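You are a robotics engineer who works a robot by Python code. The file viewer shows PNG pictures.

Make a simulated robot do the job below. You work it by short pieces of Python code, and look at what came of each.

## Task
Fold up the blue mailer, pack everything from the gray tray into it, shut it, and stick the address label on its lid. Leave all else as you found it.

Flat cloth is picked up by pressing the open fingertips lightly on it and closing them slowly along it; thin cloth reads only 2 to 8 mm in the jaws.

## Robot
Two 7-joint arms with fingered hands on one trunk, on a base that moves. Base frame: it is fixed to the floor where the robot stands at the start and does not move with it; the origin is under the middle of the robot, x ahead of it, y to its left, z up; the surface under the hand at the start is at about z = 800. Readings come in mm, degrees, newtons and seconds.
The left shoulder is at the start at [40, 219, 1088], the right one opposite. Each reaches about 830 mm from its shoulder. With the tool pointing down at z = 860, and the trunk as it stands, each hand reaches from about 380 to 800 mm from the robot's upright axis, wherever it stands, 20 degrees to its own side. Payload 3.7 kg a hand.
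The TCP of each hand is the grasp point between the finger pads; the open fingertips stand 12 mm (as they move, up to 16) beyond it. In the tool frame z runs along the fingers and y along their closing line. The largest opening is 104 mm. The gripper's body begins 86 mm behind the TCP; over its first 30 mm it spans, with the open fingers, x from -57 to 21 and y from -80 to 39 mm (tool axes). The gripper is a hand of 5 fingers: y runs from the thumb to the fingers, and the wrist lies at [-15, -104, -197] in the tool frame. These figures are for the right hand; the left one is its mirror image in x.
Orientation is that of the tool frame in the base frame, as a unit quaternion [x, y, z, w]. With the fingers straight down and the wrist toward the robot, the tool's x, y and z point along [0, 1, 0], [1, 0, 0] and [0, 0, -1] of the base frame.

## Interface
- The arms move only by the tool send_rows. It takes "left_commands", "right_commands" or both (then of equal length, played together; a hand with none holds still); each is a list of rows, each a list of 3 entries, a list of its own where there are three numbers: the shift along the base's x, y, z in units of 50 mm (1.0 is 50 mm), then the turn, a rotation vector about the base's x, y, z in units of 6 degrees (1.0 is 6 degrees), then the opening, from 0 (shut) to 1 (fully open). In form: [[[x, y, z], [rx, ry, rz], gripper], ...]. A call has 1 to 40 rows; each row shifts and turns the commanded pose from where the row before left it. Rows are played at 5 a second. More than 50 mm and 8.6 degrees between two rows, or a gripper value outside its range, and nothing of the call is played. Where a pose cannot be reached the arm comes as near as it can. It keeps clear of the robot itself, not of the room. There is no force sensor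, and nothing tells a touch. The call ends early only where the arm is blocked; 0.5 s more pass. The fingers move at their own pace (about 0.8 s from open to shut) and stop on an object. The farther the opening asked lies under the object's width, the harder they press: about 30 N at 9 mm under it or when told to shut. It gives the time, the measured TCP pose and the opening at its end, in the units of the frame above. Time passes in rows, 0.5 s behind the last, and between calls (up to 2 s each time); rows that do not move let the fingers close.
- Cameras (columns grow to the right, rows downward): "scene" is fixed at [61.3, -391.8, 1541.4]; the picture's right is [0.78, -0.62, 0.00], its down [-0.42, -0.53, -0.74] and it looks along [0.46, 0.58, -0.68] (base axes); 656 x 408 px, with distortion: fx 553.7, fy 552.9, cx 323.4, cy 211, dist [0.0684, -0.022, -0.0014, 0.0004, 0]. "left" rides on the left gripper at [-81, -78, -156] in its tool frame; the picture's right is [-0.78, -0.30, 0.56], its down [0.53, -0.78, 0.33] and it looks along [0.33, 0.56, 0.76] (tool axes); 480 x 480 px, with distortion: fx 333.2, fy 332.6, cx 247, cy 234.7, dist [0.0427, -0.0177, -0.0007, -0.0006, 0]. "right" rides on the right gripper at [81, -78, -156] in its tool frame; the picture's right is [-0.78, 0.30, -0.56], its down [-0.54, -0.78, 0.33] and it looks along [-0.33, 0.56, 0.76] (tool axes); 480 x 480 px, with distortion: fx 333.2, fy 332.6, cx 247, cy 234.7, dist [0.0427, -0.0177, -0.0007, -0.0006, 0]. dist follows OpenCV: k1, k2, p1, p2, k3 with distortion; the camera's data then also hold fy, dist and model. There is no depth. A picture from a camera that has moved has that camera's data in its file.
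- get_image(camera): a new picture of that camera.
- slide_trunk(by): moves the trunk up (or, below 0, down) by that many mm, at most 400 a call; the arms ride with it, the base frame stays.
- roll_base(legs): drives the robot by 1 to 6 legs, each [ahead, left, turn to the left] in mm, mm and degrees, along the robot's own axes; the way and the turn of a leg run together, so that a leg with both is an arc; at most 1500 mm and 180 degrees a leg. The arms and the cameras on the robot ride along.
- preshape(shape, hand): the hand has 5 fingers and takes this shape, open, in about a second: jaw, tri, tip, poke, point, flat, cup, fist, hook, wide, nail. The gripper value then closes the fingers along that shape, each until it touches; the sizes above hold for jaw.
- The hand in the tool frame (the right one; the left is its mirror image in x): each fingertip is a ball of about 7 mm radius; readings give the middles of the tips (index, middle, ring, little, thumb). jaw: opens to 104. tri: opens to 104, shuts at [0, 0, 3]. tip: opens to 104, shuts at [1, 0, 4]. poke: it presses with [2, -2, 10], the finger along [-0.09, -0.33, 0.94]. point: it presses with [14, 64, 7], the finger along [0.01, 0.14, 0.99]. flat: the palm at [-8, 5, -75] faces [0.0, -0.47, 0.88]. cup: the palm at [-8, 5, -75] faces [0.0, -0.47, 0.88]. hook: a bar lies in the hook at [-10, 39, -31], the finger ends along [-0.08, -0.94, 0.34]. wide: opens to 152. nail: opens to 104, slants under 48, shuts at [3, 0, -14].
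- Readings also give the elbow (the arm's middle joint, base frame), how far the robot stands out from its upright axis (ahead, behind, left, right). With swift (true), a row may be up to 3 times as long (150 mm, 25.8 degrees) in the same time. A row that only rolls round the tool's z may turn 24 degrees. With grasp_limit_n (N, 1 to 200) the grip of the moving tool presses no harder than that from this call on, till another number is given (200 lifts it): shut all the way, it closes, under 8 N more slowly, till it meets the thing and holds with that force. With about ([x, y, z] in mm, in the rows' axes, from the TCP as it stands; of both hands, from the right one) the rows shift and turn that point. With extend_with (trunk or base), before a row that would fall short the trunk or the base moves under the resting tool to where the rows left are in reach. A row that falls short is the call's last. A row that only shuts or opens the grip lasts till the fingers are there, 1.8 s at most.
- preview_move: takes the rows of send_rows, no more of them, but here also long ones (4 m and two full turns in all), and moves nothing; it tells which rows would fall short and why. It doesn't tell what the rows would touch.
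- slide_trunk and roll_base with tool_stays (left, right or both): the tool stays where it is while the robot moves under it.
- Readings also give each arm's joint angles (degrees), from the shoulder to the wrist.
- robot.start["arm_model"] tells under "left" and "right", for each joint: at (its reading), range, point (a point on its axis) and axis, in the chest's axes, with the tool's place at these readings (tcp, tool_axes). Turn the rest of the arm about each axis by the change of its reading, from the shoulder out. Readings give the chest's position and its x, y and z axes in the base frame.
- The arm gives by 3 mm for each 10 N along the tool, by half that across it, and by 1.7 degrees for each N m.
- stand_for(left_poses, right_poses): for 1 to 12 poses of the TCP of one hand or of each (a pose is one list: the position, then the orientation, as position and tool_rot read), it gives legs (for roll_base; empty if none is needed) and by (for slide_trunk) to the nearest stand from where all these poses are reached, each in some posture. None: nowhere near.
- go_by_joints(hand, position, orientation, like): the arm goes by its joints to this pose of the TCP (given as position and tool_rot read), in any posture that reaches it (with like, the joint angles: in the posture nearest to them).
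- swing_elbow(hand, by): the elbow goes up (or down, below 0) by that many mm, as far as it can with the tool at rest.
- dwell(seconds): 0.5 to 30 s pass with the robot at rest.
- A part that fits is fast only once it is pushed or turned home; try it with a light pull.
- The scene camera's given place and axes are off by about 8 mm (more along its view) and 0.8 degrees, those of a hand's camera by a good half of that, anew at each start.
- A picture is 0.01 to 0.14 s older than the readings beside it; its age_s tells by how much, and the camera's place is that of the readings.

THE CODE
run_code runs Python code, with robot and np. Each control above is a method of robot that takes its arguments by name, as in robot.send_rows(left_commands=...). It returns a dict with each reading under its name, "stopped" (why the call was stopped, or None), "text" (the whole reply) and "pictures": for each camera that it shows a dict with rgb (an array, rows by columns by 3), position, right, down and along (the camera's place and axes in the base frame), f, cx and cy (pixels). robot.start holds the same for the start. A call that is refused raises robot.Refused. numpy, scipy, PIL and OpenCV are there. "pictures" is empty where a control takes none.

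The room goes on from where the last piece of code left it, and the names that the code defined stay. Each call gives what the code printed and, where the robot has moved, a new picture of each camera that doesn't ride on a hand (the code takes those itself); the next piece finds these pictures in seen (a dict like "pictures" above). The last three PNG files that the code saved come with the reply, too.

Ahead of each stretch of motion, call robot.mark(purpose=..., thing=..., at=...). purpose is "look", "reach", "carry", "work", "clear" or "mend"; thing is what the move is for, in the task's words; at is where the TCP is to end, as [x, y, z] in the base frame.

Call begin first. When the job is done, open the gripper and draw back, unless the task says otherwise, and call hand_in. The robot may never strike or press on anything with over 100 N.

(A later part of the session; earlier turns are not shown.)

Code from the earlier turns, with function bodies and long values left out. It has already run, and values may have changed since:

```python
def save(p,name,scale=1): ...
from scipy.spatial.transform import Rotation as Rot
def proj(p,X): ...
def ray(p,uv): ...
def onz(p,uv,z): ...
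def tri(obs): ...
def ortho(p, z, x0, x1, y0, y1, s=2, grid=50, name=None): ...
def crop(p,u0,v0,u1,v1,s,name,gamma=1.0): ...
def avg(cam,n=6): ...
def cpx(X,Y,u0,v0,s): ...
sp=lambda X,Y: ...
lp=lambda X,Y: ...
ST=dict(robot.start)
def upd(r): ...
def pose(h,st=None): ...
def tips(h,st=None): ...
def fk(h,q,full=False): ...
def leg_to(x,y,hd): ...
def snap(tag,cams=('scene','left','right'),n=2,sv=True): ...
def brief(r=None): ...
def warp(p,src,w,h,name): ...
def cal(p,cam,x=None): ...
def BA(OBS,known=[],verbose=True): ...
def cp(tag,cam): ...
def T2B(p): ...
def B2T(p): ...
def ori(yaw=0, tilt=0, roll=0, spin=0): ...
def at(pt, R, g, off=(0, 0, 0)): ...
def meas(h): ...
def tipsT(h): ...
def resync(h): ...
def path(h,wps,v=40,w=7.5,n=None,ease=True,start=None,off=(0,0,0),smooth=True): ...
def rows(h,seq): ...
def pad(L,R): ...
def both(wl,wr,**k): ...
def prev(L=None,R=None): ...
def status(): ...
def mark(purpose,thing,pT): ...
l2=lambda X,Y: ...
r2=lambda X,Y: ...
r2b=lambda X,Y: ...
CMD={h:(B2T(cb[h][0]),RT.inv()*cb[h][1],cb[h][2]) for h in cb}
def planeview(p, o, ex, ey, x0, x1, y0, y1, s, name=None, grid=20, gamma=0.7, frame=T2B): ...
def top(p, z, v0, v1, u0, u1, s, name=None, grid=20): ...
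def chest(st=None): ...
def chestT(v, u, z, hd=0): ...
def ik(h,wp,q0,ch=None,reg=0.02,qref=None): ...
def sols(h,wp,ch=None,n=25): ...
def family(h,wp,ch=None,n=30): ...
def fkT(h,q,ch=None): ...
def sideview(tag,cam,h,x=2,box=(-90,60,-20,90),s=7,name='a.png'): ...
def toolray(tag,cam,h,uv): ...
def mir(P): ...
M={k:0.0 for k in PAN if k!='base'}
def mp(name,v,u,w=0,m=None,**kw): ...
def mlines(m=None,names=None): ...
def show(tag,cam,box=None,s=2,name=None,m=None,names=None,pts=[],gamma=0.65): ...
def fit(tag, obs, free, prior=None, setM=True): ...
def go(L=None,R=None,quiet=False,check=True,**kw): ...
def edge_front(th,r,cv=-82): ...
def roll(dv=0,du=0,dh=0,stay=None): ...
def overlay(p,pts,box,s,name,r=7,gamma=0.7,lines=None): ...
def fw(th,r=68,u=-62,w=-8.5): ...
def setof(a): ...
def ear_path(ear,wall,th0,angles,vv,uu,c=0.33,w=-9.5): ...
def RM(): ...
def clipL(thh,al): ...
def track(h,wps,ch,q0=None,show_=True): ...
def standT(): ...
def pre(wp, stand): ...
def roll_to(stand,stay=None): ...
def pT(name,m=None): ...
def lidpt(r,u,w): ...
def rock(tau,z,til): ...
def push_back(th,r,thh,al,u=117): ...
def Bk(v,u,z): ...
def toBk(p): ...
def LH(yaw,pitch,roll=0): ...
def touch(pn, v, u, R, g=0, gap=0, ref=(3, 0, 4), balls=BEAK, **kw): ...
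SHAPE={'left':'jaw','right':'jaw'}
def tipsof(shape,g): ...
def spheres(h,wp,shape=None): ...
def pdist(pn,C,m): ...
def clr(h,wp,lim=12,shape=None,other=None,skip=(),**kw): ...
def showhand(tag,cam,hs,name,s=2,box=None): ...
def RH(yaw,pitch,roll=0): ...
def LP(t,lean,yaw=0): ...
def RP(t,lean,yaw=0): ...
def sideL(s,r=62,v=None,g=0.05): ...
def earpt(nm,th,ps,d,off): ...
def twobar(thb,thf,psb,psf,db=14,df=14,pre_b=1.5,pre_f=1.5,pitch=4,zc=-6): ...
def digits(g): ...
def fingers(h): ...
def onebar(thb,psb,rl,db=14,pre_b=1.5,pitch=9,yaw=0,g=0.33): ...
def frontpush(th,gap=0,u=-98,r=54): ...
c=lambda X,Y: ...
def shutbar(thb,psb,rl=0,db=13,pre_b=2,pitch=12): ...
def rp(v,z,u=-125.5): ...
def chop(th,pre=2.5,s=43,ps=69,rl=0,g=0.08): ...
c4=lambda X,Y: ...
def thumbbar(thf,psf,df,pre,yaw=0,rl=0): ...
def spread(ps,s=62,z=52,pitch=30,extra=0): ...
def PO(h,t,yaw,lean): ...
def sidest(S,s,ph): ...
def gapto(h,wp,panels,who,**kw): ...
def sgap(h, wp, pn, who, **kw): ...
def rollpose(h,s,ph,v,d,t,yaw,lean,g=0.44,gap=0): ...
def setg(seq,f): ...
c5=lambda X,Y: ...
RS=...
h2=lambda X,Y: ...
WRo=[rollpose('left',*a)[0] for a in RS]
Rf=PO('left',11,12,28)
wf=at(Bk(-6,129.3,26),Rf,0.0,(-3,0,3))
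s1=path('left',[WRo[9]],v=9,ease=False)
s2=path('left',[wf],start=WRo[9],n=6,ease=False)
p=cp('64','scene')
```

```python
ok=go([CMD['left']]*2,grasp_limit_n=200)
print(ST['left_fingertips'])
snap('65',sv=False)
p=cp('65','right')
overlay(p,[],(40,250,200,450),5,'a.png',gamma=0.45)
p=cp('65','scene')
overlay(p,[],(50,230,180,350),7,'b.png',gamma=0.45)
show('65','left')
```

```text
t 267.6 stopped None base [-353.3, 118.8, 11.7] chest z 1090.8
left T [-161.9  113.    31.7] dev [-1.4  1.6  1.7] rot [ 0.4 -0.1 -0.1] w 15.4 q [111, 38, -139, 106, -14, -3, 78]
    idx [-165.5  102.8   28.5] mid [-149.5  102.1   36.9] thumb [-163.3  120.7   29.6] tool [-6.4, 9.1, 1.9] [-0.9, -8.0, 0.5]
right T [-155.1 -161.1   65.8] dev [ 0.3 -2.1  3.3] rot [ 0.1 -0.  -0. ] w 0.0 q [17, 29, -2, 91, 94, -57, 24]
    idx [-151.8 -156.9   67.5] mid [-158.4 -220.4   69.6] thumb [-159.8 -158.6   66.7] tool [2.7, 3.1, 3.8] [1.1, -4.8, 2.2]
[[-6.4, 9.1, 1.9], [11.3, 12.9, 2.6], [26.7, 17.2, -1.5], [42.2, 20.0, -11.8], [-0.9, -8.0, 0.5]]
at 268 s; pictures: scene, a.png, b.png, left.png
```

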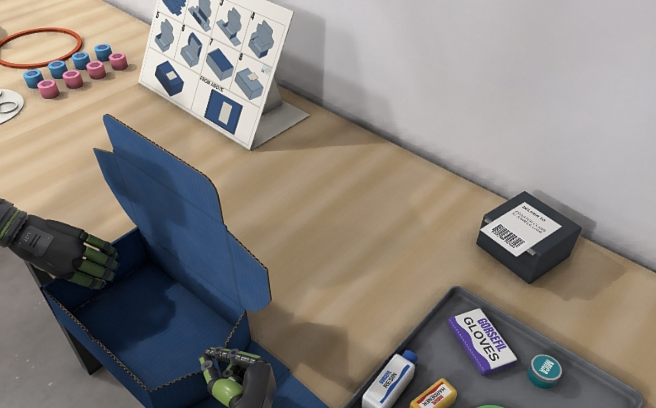

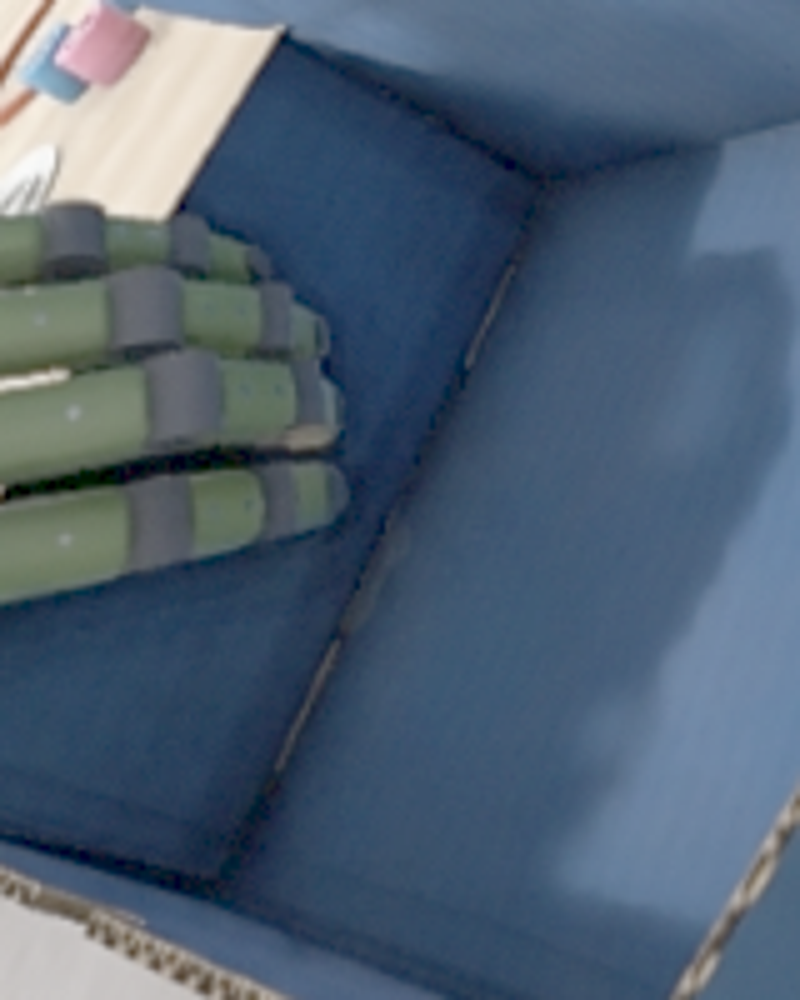

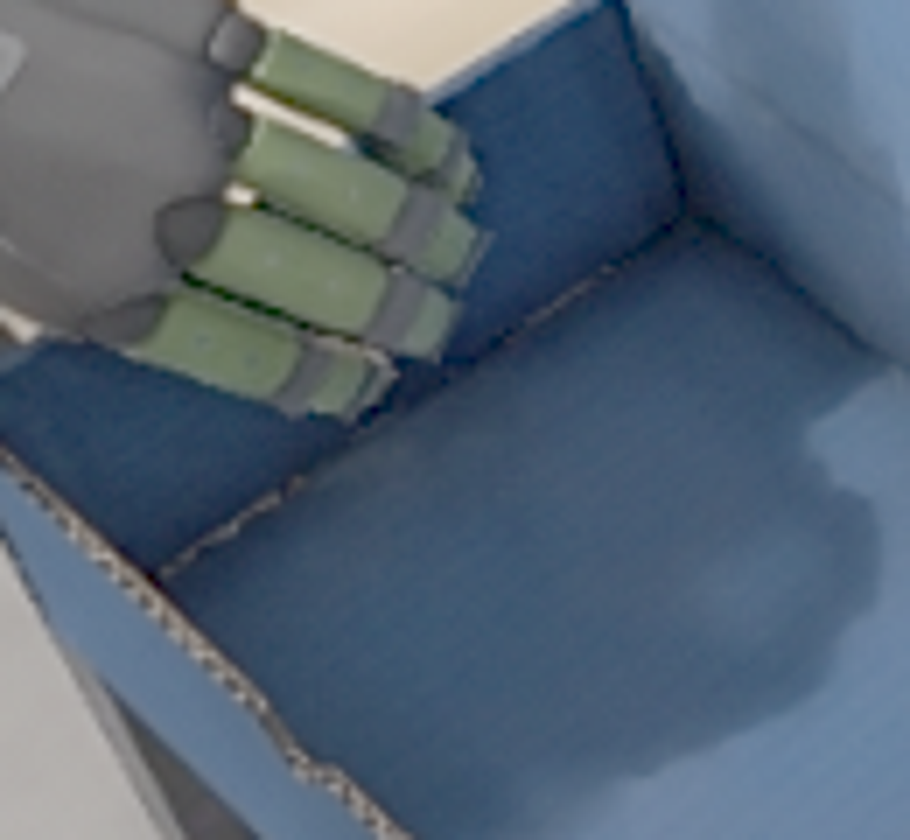

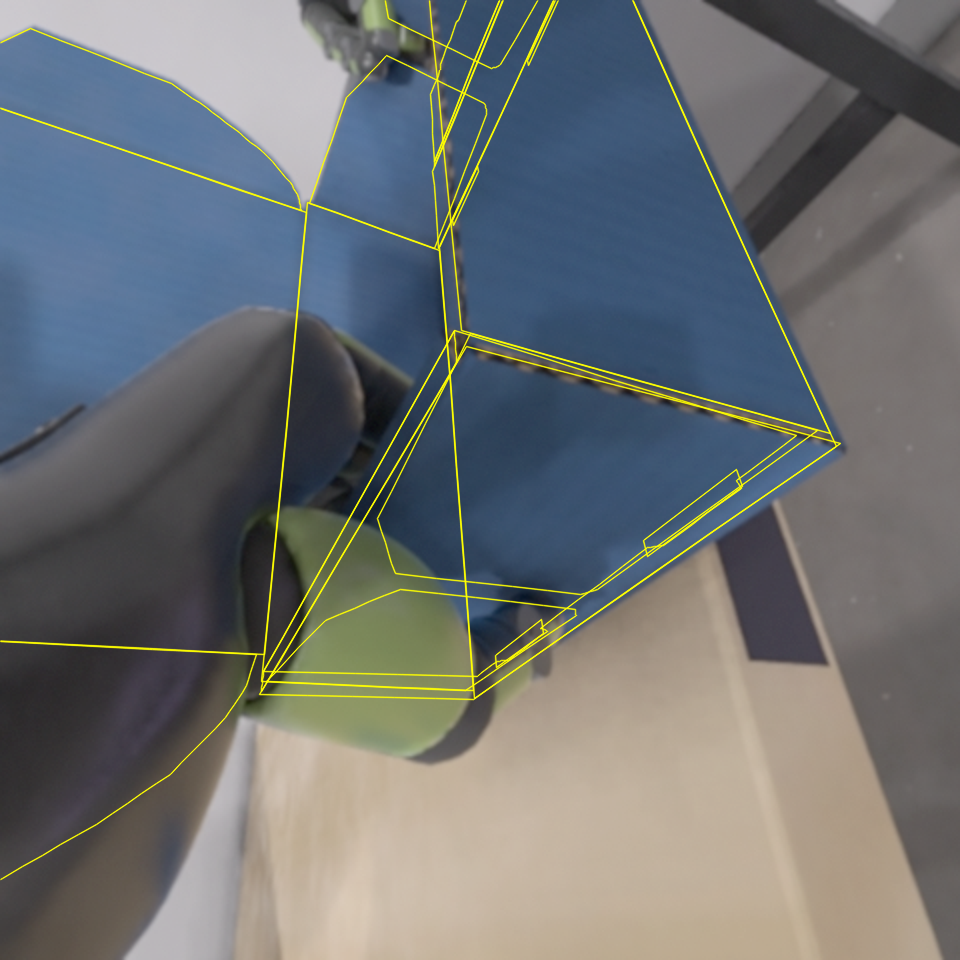

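```python
print([l for l in ST['text'].split('\n') if 'stands out' in l or 'trunk' in l])
M.update(du=-16.5,dv=-157)
Mold=dict(M)
def moved(wp,m0,m1):
    Rz=Rot.from_euler('z',m1['yaw']-m0['yaw'],degrees=True)
    return (np.array([m1['dv'],m1['du'],0])+Rz.apply(wp[0]-np.array([m0['dv'],m0['du'],0])),Rz*wp[1],wp[2])
Mnew=dict(M,dv=-176,du=70,yaw=0.0)
M.update(Mnew); SHAPE['right']='jaw'
def earang(h,wp,e,a0=60):
    for a in range(179,a0,-1):
        if gapto(h,wp,[e],('idx','mid','rin','lit','th','pal'),**{e:a})<0: return a+1
    return None
print(set(n[:3] for n in spheres('right',CMD['right'])[0]))
for pitch,z in [(30,52),(20,52)]:
  for g in (0.6,0.68,0.76):
    for u in (-150,-120,-100,-85,-70,-60):
        wp=at(Bk(-1,u,z),RH(0,pitch,0),g)
        print(pitch,g,u,earang('right',wp,'eFR'),earang('right',wp,'eBR'),clr('right',wp,lim=10,skip=('eFR','eBR')))
M.update(Mold); SHAPE['right']='tip'
```

```text
['trunk travel left (down, up): [-325.0, 146.0]', 'stands out: [574.0, 386.0, 531.0, 468.0]']
{'th1', 'th4', 'rin', 'mid', 'th5', 'th3', 'wr', 'th0', 'th6', 'cam', 'idx', 'th2', 'lit', 'wr0', 'bod'}
30 0.6 -150 78 83 
30 0.6 -120 114 118 
30 0.6 -100 133 136 
30 0.6 -85 143 145 
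30 0.6 -70 150 151 
30 0.6 -60 152 151 
30 0.68 -150 77 82 
30 0.68 -120 117 121 
30 0.68 -100 136 139 
30 0.68 -85 146 148 
30 0.68 -70 153 154 
30 0.68 -60 156 155 
30 0.76 -150 75 81 
30 0.76 -120 119 124 
30 0.76 -100 140 142 
30 0.76 -85 149 151 
30 0.76 -70 155 157 
30 0.76 -60 158 159 
20 0.6 -150 78 82 sR:lit6 9
20 0.6 -120 115 118 sR:lit6 9
20 0.6 -100 133 135 base:lit6 9, sR:lit6 9
20 0.6 -85 143 144 base:lit6 9
20 0.6 -70 150 151 base:lit6 9
20 0.6 -60 152 152 base:lit6 9
20 0.68 -150 77 81 sR:lit6 9
20 0.68 -120 117 120 sR:lit6 9
20 0.68 -100 136 139 base:lit6 9, sR:lit6 9
20 0.68 -85 146 147 base:lit6 9
20 0.68 -70 153 153 base:lit6 9
20 0.68 -60 156 155 base:lit6 9
20 0.76 -150 75 80 sR:lit6 9
20 0.76 -120 119 123 sR:lit6 9
20 0.76 -100 140 142 base:lit6 9, sR:lit6 9
20 0.76 -85 149 151 base:lit6 9
20 0.76 -70 155 156 base:lit6 9
20 0.76 -60 158 159 base:lit6 9
at 268 s; pictures: none, as the robot has not moved
```

```python
Rr=CMD['right']
wl=moved(CMD['left'],Mold,Mnew)
up=(Rr[0]+np.array([0,-4,26]),Rr[1],0.0)
M.update(Mnew); sp0=at(Bk(-1,-215,62),RH(0,26,0),0.0); M.update(Mold)
print(np.round(sp0[0]),np.round(wl[0]))
Rs_=path('right',[up],v=14,ease=False)
Ls_=[CMD['left']]*len(Rs_)
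L2=path('left',[wl],v=22)
R2=path('right',[(np.array([-168,-158,90.]),RH(0,18,1),0.0),sp0],start=up,n=len(L2))
for i,(a,b) in enumerate(zip(L2,R2)):
    f=(a[0][1]-CMD['left'][0][1])/(wl[0][1]-CMD['left'][0][1])
    M.update({k:Mold[k]+f*(Mnew[k]-Mold[k]) for k in('dv','du','yaw')}); print(np.round(b[0]),clr('right',b,lim=10))
M.update(Mold)
print(prev(Ls_+L2,Rs_+R2))
```

```text
[-177. -145.   62.] [-180.  198.   30.]
[-159. -162.   89.] 
[-164. -160.   90.] 
[-169. -157.   90.] 
[-173. -153.   82.] 
[-176. -148.   70.] 
[-177. -145.   62.] 
every row is in reach
left fingertips at the last pose, as now bent (base frame): [[104.0, 383.0, 829.0], [119.0, 386.0, 836.0], [131.0, 389.0, 848.0], [139.0, 391.0, 865.0], [102.0, 402.0, 829.0]]
right fingertips at the last pose, as now bent (base frame): [[182.0, 64.0, 862.0], [189.0, 2.0, 880.0], [190.0, -12.0, 868.0], [191.0, -20.0, 859.0], [174.0, 59.0, 862.0]]
{'stopped': None, 'text': 'every row is in reach\nleft fingertips at the last pose, as now bent (base frame): [[104.0, 383.0, 829.0], [119.0, 386.0, 836.0], [131.0, 389.0, 848.0], [139.0, 391.0, 865.0], [102.0, 402.0, 829.0]]\nright fingertips at the last pose, as now bent (base frame): [[182.0, 64.0, 862.0], [189.0, 2.0, 880.0], [190.0, -12.0, 868.0], [191.0, -20.0, 859.0], [174.0, 59.0, 862.0]]', 'every row is in reach': '', 'left fingertips at the last pose, as now bent (base frame)': [[104.0, 383.0, 829.0], [119.0, 386.0, 836.0], [131.0, 389.0, 848.0], [139.0, 391.0, 865.0], [102.0, 402.0, 829.0]], 'right fingertips at the last pose, as now bent (base frame)': [[182.0, 64.0, 862.0], [189.0, 2.0, 880.0], [190.0, -12.0, 868.0], [191.0, -20.0, 859.0], [174.0, 59.0, 862.0]], 'pictures': {}}
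at 268 s; pictures: scene
```

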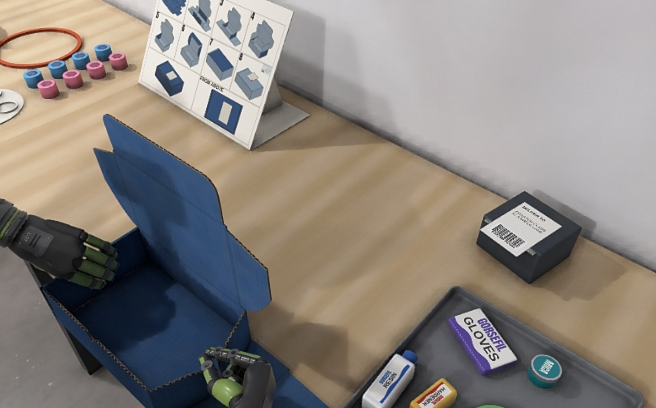

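```python
mark('carry','blue mailer',wl[0])
ok=go(Ls_+L2,Rs_+R2,quiet=True)
M.update(Mnew)
if ok:
    mark('reach','right ears of the blue mailer',sp0[0])
    upd(robot.preshape(shape='jaw',hand='right')); SHAPE['right']='jaw'; resync('right'); CMD['right']=(CMD['right'][0],CMD['right'][1],1.0)
status()
snap('66',sv=False)
show('66','scene',(0,100,400,408),3,'scene.png'); show('66','left'); show('66','right')
```

```text
t 271.5 stopped None base [-353.3, 118.7, 11.7] chest z 1090.1
left T [-180.1  198.8   32.1] dev [0.2 0.9 2.1] rot [0.2 0.  0.4] w 10.6 q [115, 53, -142, 109, -18, 5, 73]
    idx [-183.4  186.    26.9] mid [-168.6  189.6   36. ] thumb [-181.5  205.3   29.4] tool [-7.6, 11.2, 4.0] [-1.2, -7.0, 1.1]
right T [-177.2 -145.5   60.9] dev [0. 0. 0.] rot [0. 0. 0.] w 96.3 q [16, 34, -6, 102, 82, -56, 30]
    idx [-119.6 -141.2   64.4] mid [-122.1 -145.5   49.2] thumb [-233.9 -143.6   59.9] tool [5.3, 57.6, 2.5] [-0.3, -56.7, 2.1]
at 272 s; pictures: scene, scene.png, left.png, right.png
```

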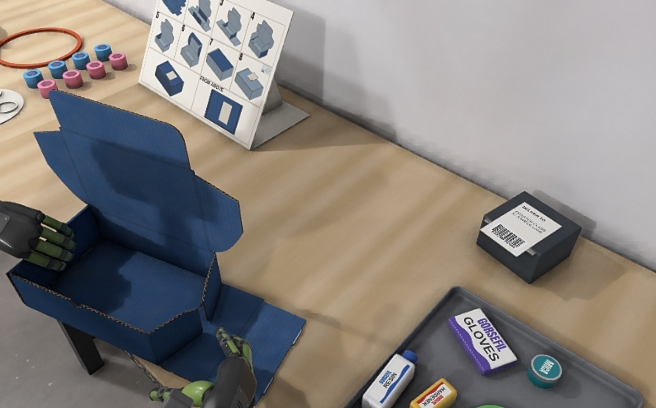

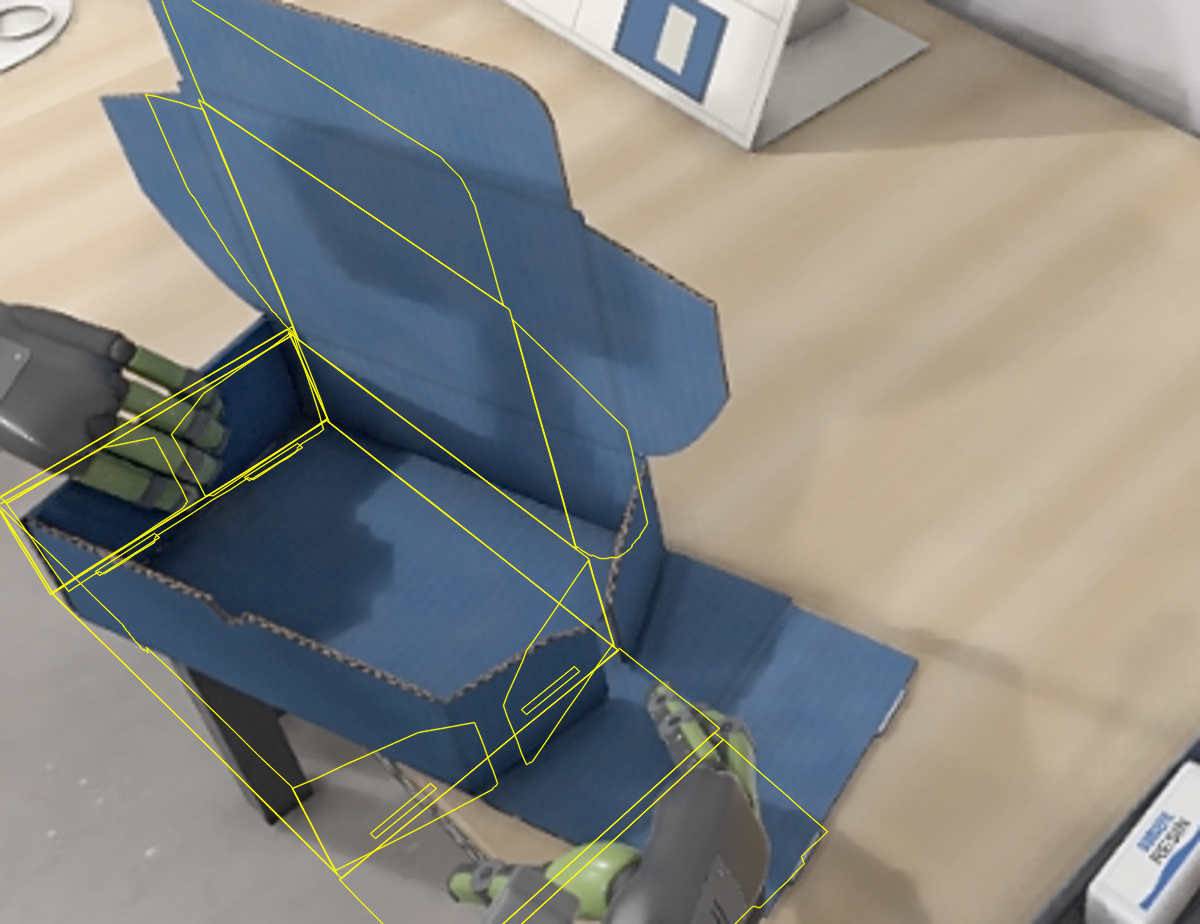

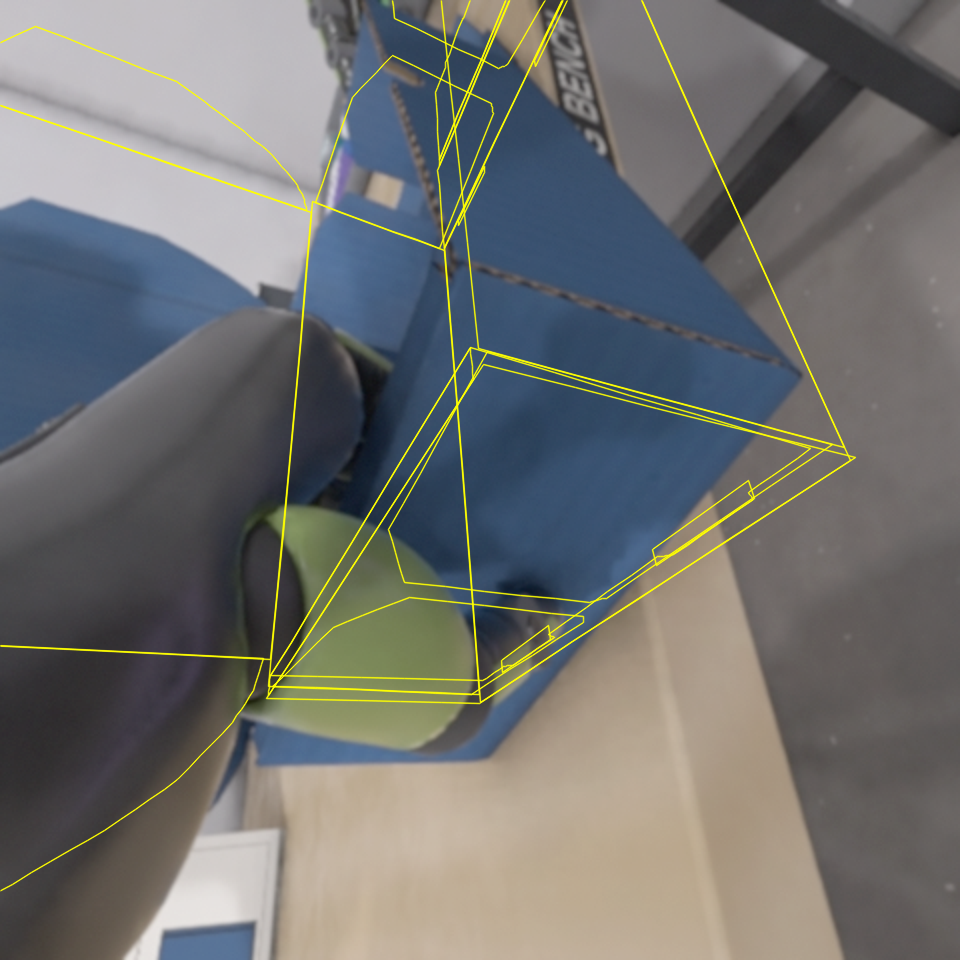

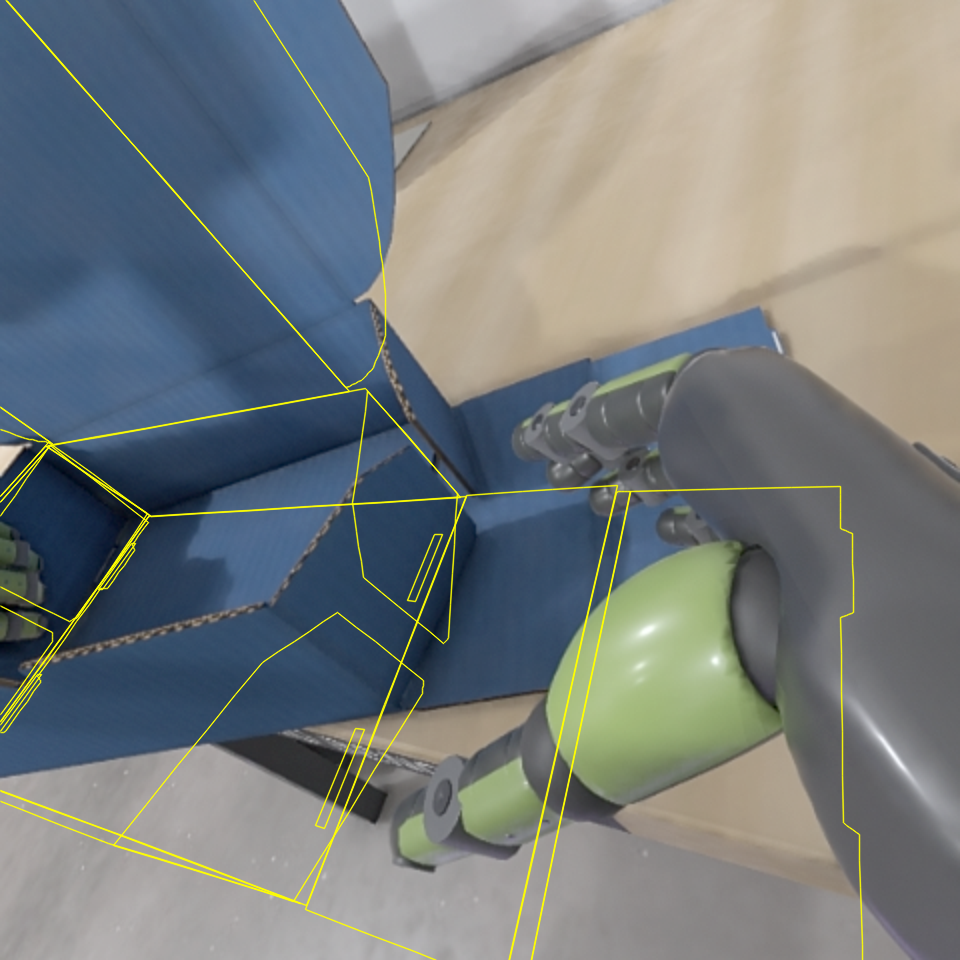

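```python
M.update(yaw=17,dv=-140,du=75)
obs=[('scene','front',-163.5,129.5,c(28,519)),('scene','flL',301.5,190,c(102,97)),('scene','flR',301.5,-190,c(714,302)),('scene','flR',238.5,-190,c(730,394)),('scene','front',-163.5,-129.5,c(445,702)),
('scene','iR',79.6,-293,c(918,662)),('scene','sR',86.5,-210,c(790,597)),('scene','back',163.5,-129.5,c(643,455)),
('right','back',163.5,-129.5,h2(370,300)),('right','flR',238.5,-190,h2(386,80)),('right','iR',79.6,-293,h2(759,307)),('right','sR',86.5,-210,h2(589,358)),('right','front',-163.5,-129.5,h2(272,604)),
('left','sL',-86.5,133,h2(803,376)),('left','sL',86.5,133,h2(490,757))]
fit('66',obs,['dv','du','yaw','back','front','lid'])
fit('66',[('scene','eFR',-146,-210,c(604,622)),('right','eFR',-146,-210,h2(411,450)),('scene','eFR',-158.3,-185.5,c(552,640)),('right','eFR',-158.3,-185.5,h2(362,473))],['eFR'])
fit('66',[('scene','eBR',92,-210,c(622,655)),('scene','eBR',158.3,-185.5,c(614,565))],['eBR'])
show('66','scene',(0,100,400,408),3,'scene.png'); show('66','left'); show('66','right')
```

```text
{'dv': -142.9, 'du': 73.6, 'yaw': 14.7, 'back': 90.0, 'front': 90.1, 'lid': 0.8} res [0.4 1.9 0.6 0.2 1.3 1.4 0.6 1.3 1.7 3.7 1.9 1.7 0.4 1.9 2.9]
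{'eFR': 69.5} res [4.2 2.  2.3 2.2]
{'eBR': 72.4} res [1.1 7.6]
at 272 s; pictures: scene.png, left.png, right.png
```

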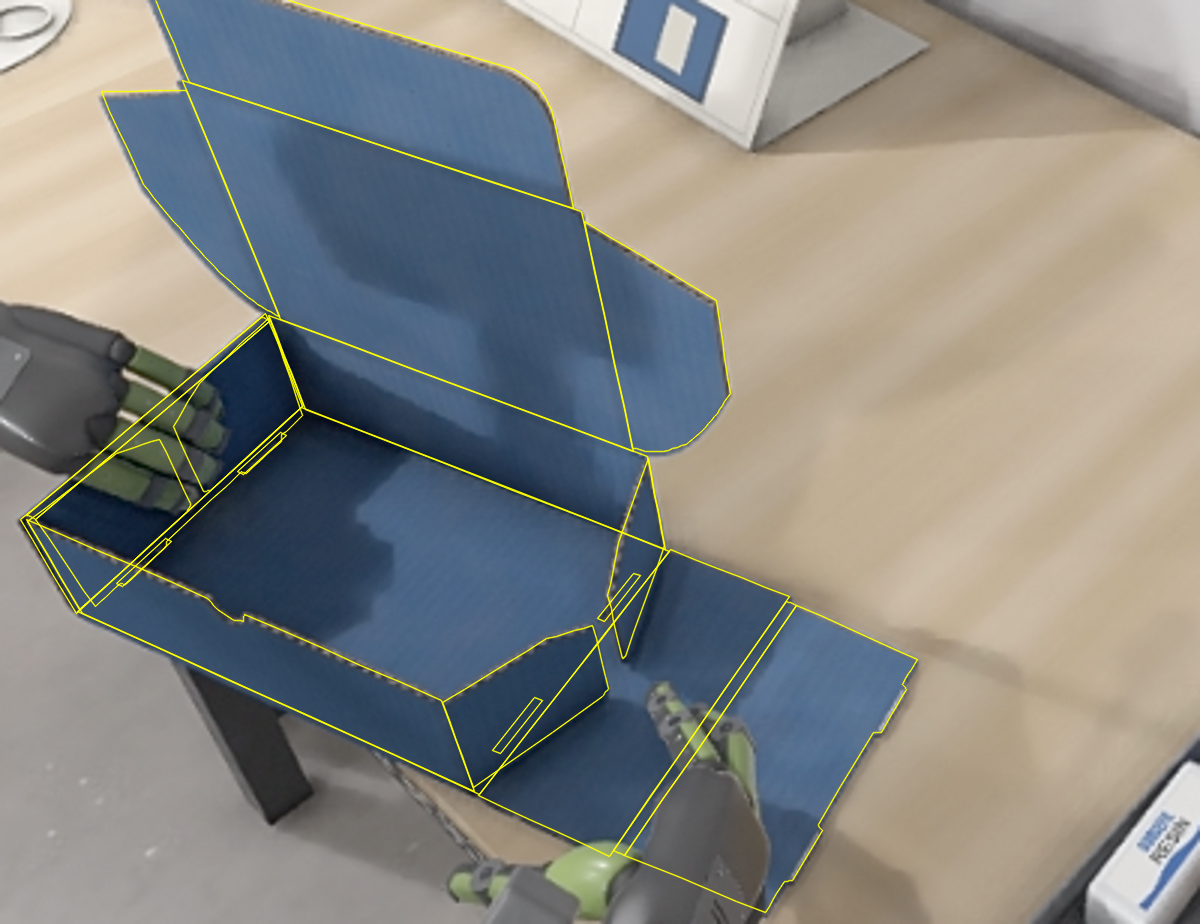

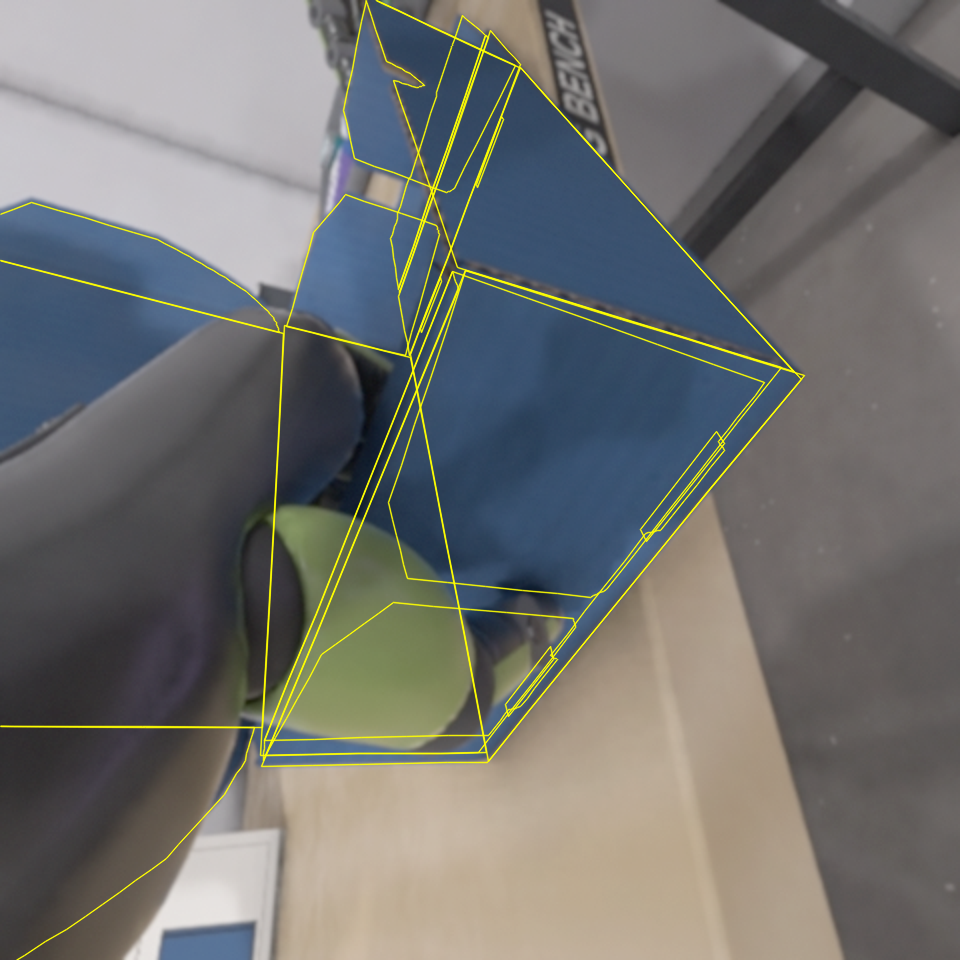

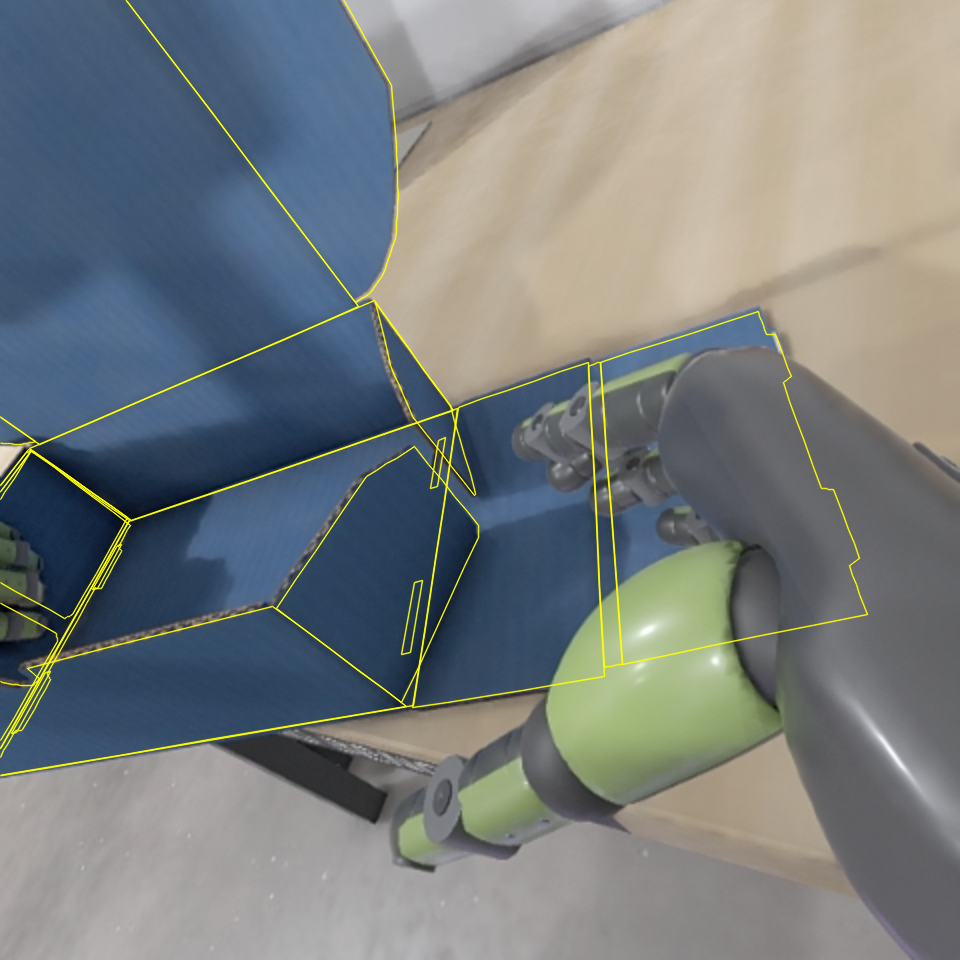

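```python
Mold=dict(M); Mnew=dict(M,dv=-177,du=69,yaw=-1.0)
wl=moved(CMD['left'],Mold,Mnew); print(np.round(wl[0],1),np.round(CMD['left'][0],1))
L2=path('left',[wl],v=22,w=3.5)
n=len(L2); print(n)
M.update(Mnew); sp1=at(Bk(-1,-195,54),RH(0,30,0),0.68)
R2=path('right',[sp1],n=n)
gs=[0.75,0.55,0.55,0.55]+[0.68]*10
R2=setg(R2,lambda i,a:gs[i])
for i,b in enumerate(R2):
    f=(i+1)/n
    M.update({k:Mold[k]+f*(Mnew[k]-Mold[k]) for k in('dv','du','yaw')}); print(np.round(b[0]),clr('right',b,lim=12))
M.update(Mnew)
mark('carry','blue mailer',wl[0])
ok=go(L2,R2,grasp_limit_n=200)
snap('67',sv=False)
show('67','scene',(0,100,400,408),3,'scene.png'); show('67','left'); show('67','right')
```

```text
[-179.5  198.8   30. ] [-180.3  197.9   30. ]
6
[-178. -144.   60.] 
[-178. -140.   59.] 
[-179. -136.   57.] 
[-180. -131.   56.] 
[-181. -128.   55.] 
[-181. -126.   54.] 
t 273.3 stopped None base [-353.3, 118.7, 11.7] chest z 1090.1
left T [-179.3  200.2   32.1] dev [0.1 1.4 2.1] rot [ 0.4 -0.   0.5] w 10.6 q [107, 55, -132, 99, -19, 27, 62]
    idx [-183.3  188.5   27.9] mid [-170.6  188.3   35.9] thumb [-177.4  206.6   29.9] tool [-4.9, 11.3, 4.3] [0.3, -6.9, 1.4]
right T [-180.7 -126.1   55.9] dev [ 0.7 -0.1  1.9] rot [ 0.2 -0.   0.4] w 68.3 q [16, 34, -9, 105, 74, -55, 35]
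    idx [-139.  -120.    58.7] mid [-138.6 -128.4   44.7] thumb [-223.4 -123.7   54.3] tool [5.6, 41.6, 4.2] [-0.4, -42.7, 2.5]
at 273 s; pictures: scene, scene.png, left.png, right.png
```

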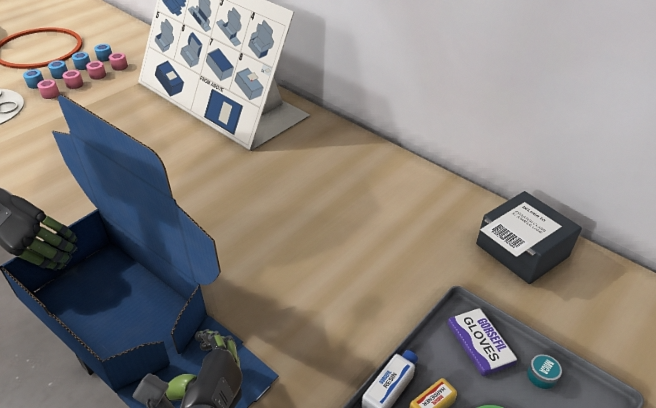

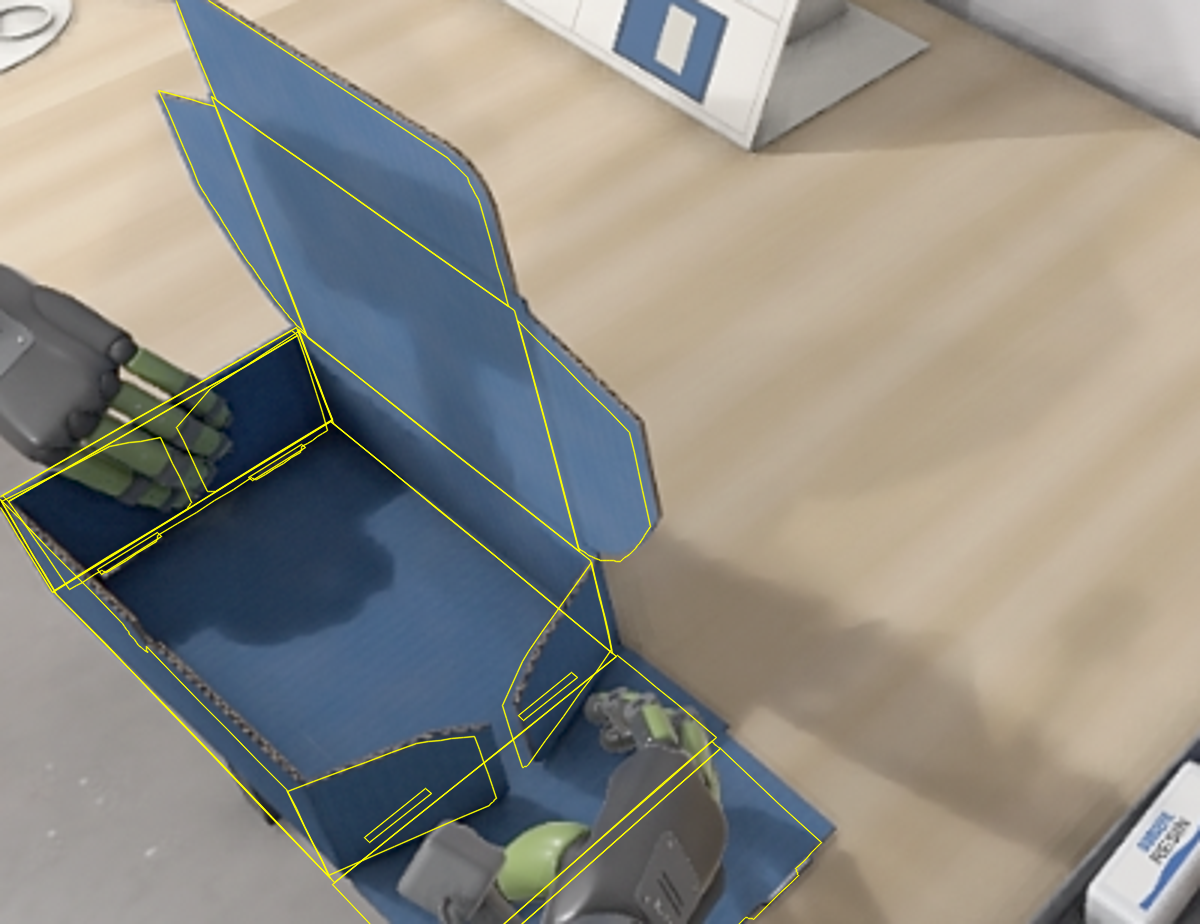

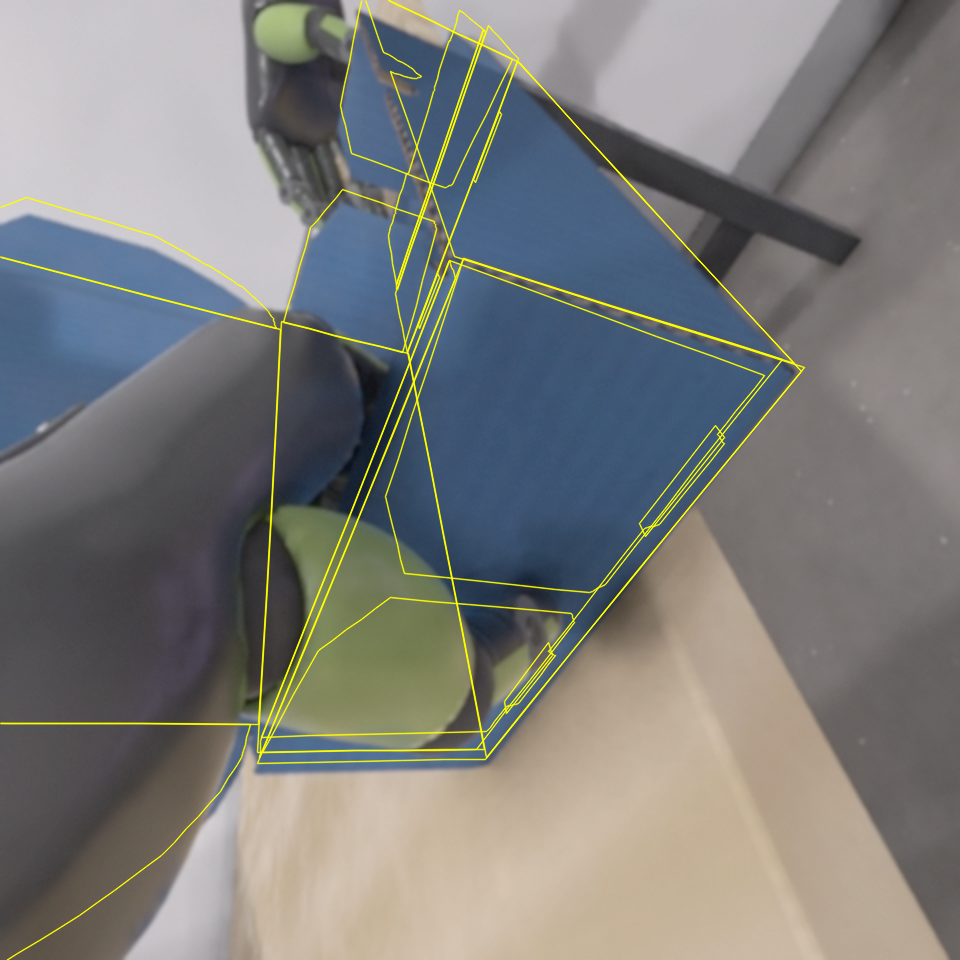

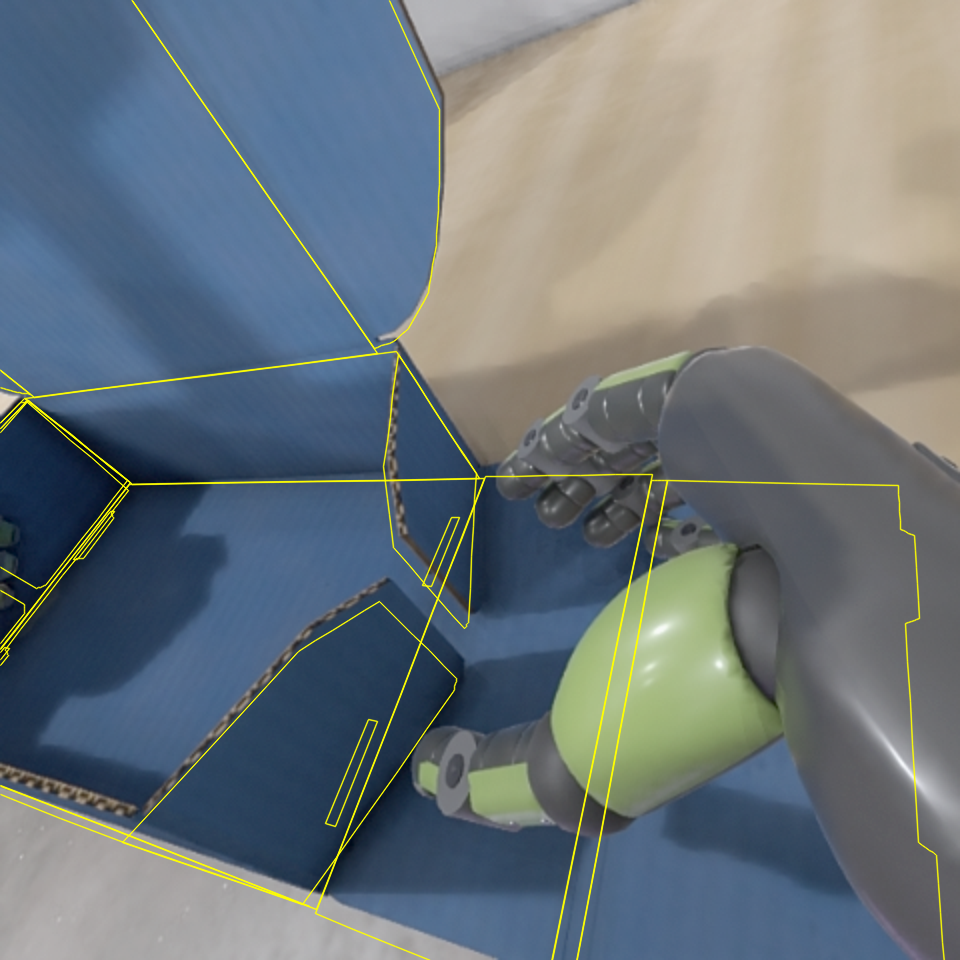

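```python
obs=[('scene','flL',301.5,190,c(157,92)),('scene','flR',301.5,-190,c(640,418)),('scene','flR',238.5,-190,c(661,513)),('scene','front',-163.5,-129.5,c(303,781)),
('scene','iR',79.6,-293,c(836,829)),('scene','sR',86.5,-210,c(729,724)),
('right','back',163.5,-129.5,h2(397,341)),('right','flR',238.5,-190,h2(442,92)),('right','front',-163.5,-129.5,h2(143,812)),('right','sR',-86.5,-133,h2(326,893)),
('left','sL',-86.5,133,h2(801,372)),('left','sL',86.5,133,h2(490,764))]
fit('67',obs,['dv','du','yaw','back','front','lid'])
spA=at(Bk(-1,-150,52),RH(0,30,0),0.68); spB=at(Bk(-1,-66,52),RH(0,30,0),0.68); spC=at(Bk(-1,-185,56),RH(0,30,0),0.68)
print(earang('right',spB,'eFR'),earang('right',spB,'eBR'),clr('right',spB,skip=('eFR','eBR'),other=CMD['left']))
sq=path('right',[spA,spB],v=24)+[spB]+path('right',[spC],start=spB,v=28)
assert abs(M['yaw'])<3 and abs(M['dv']+173)<6
mark('work','right ears of the blue mailer',spB[0])
ok=go(None,sq)
snap('68',sv=False)
M.update(eFR=90,eBR=90)
show('68','scene',(0,100,400,408),3,'scene.png'); show('68','left'); show('68','right')
```

```text
{'dv': -173.5, 'du': 69.6, 'yaw': 0.1, 'back': 88.9, 'front': 90.6, 'lid': 1.5} res [1.7 0.5 0.3 0.8 1.9 1.8 0.8 2.1 2.8 0.7 4.  3.2]
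155 153 
t 276.5 stopped None base [-353.3, 118.8, 11.7] chest z 1090.1
left T [-179.8  200.6   32.1] dev [-0.3  1.8  2.1] rot [ 0.4 -0.   0.5] w 10.2 q [107, 55, -132, 99, -19, 27, 62]
    idx [-183.8  188.9   27.9] mid [-170.3  188.2   36.7] thumb [-178.5  208.3   29.9] tool [-4.9, 11.3, 4.3] [-0.3, -8.0, 0.9]
right T [-173.2 -115.7   56.8] dev [ 1.1 -0.3  0.8] rot [-0.1 -0.2  0.2] w 71.0 q [18, 34, -12, 104, 74, -55, 35]
    idx [-131.6 -109.    59.7] mid [-131.  -117.5   45.8] thumb [-215.9 -114.    55. ] tool [5.6, 41.6, 4.2] [-0.4, -42.7, 2.5]
at 277 s; pictures: scene, scene.png, left.png, right.png
```

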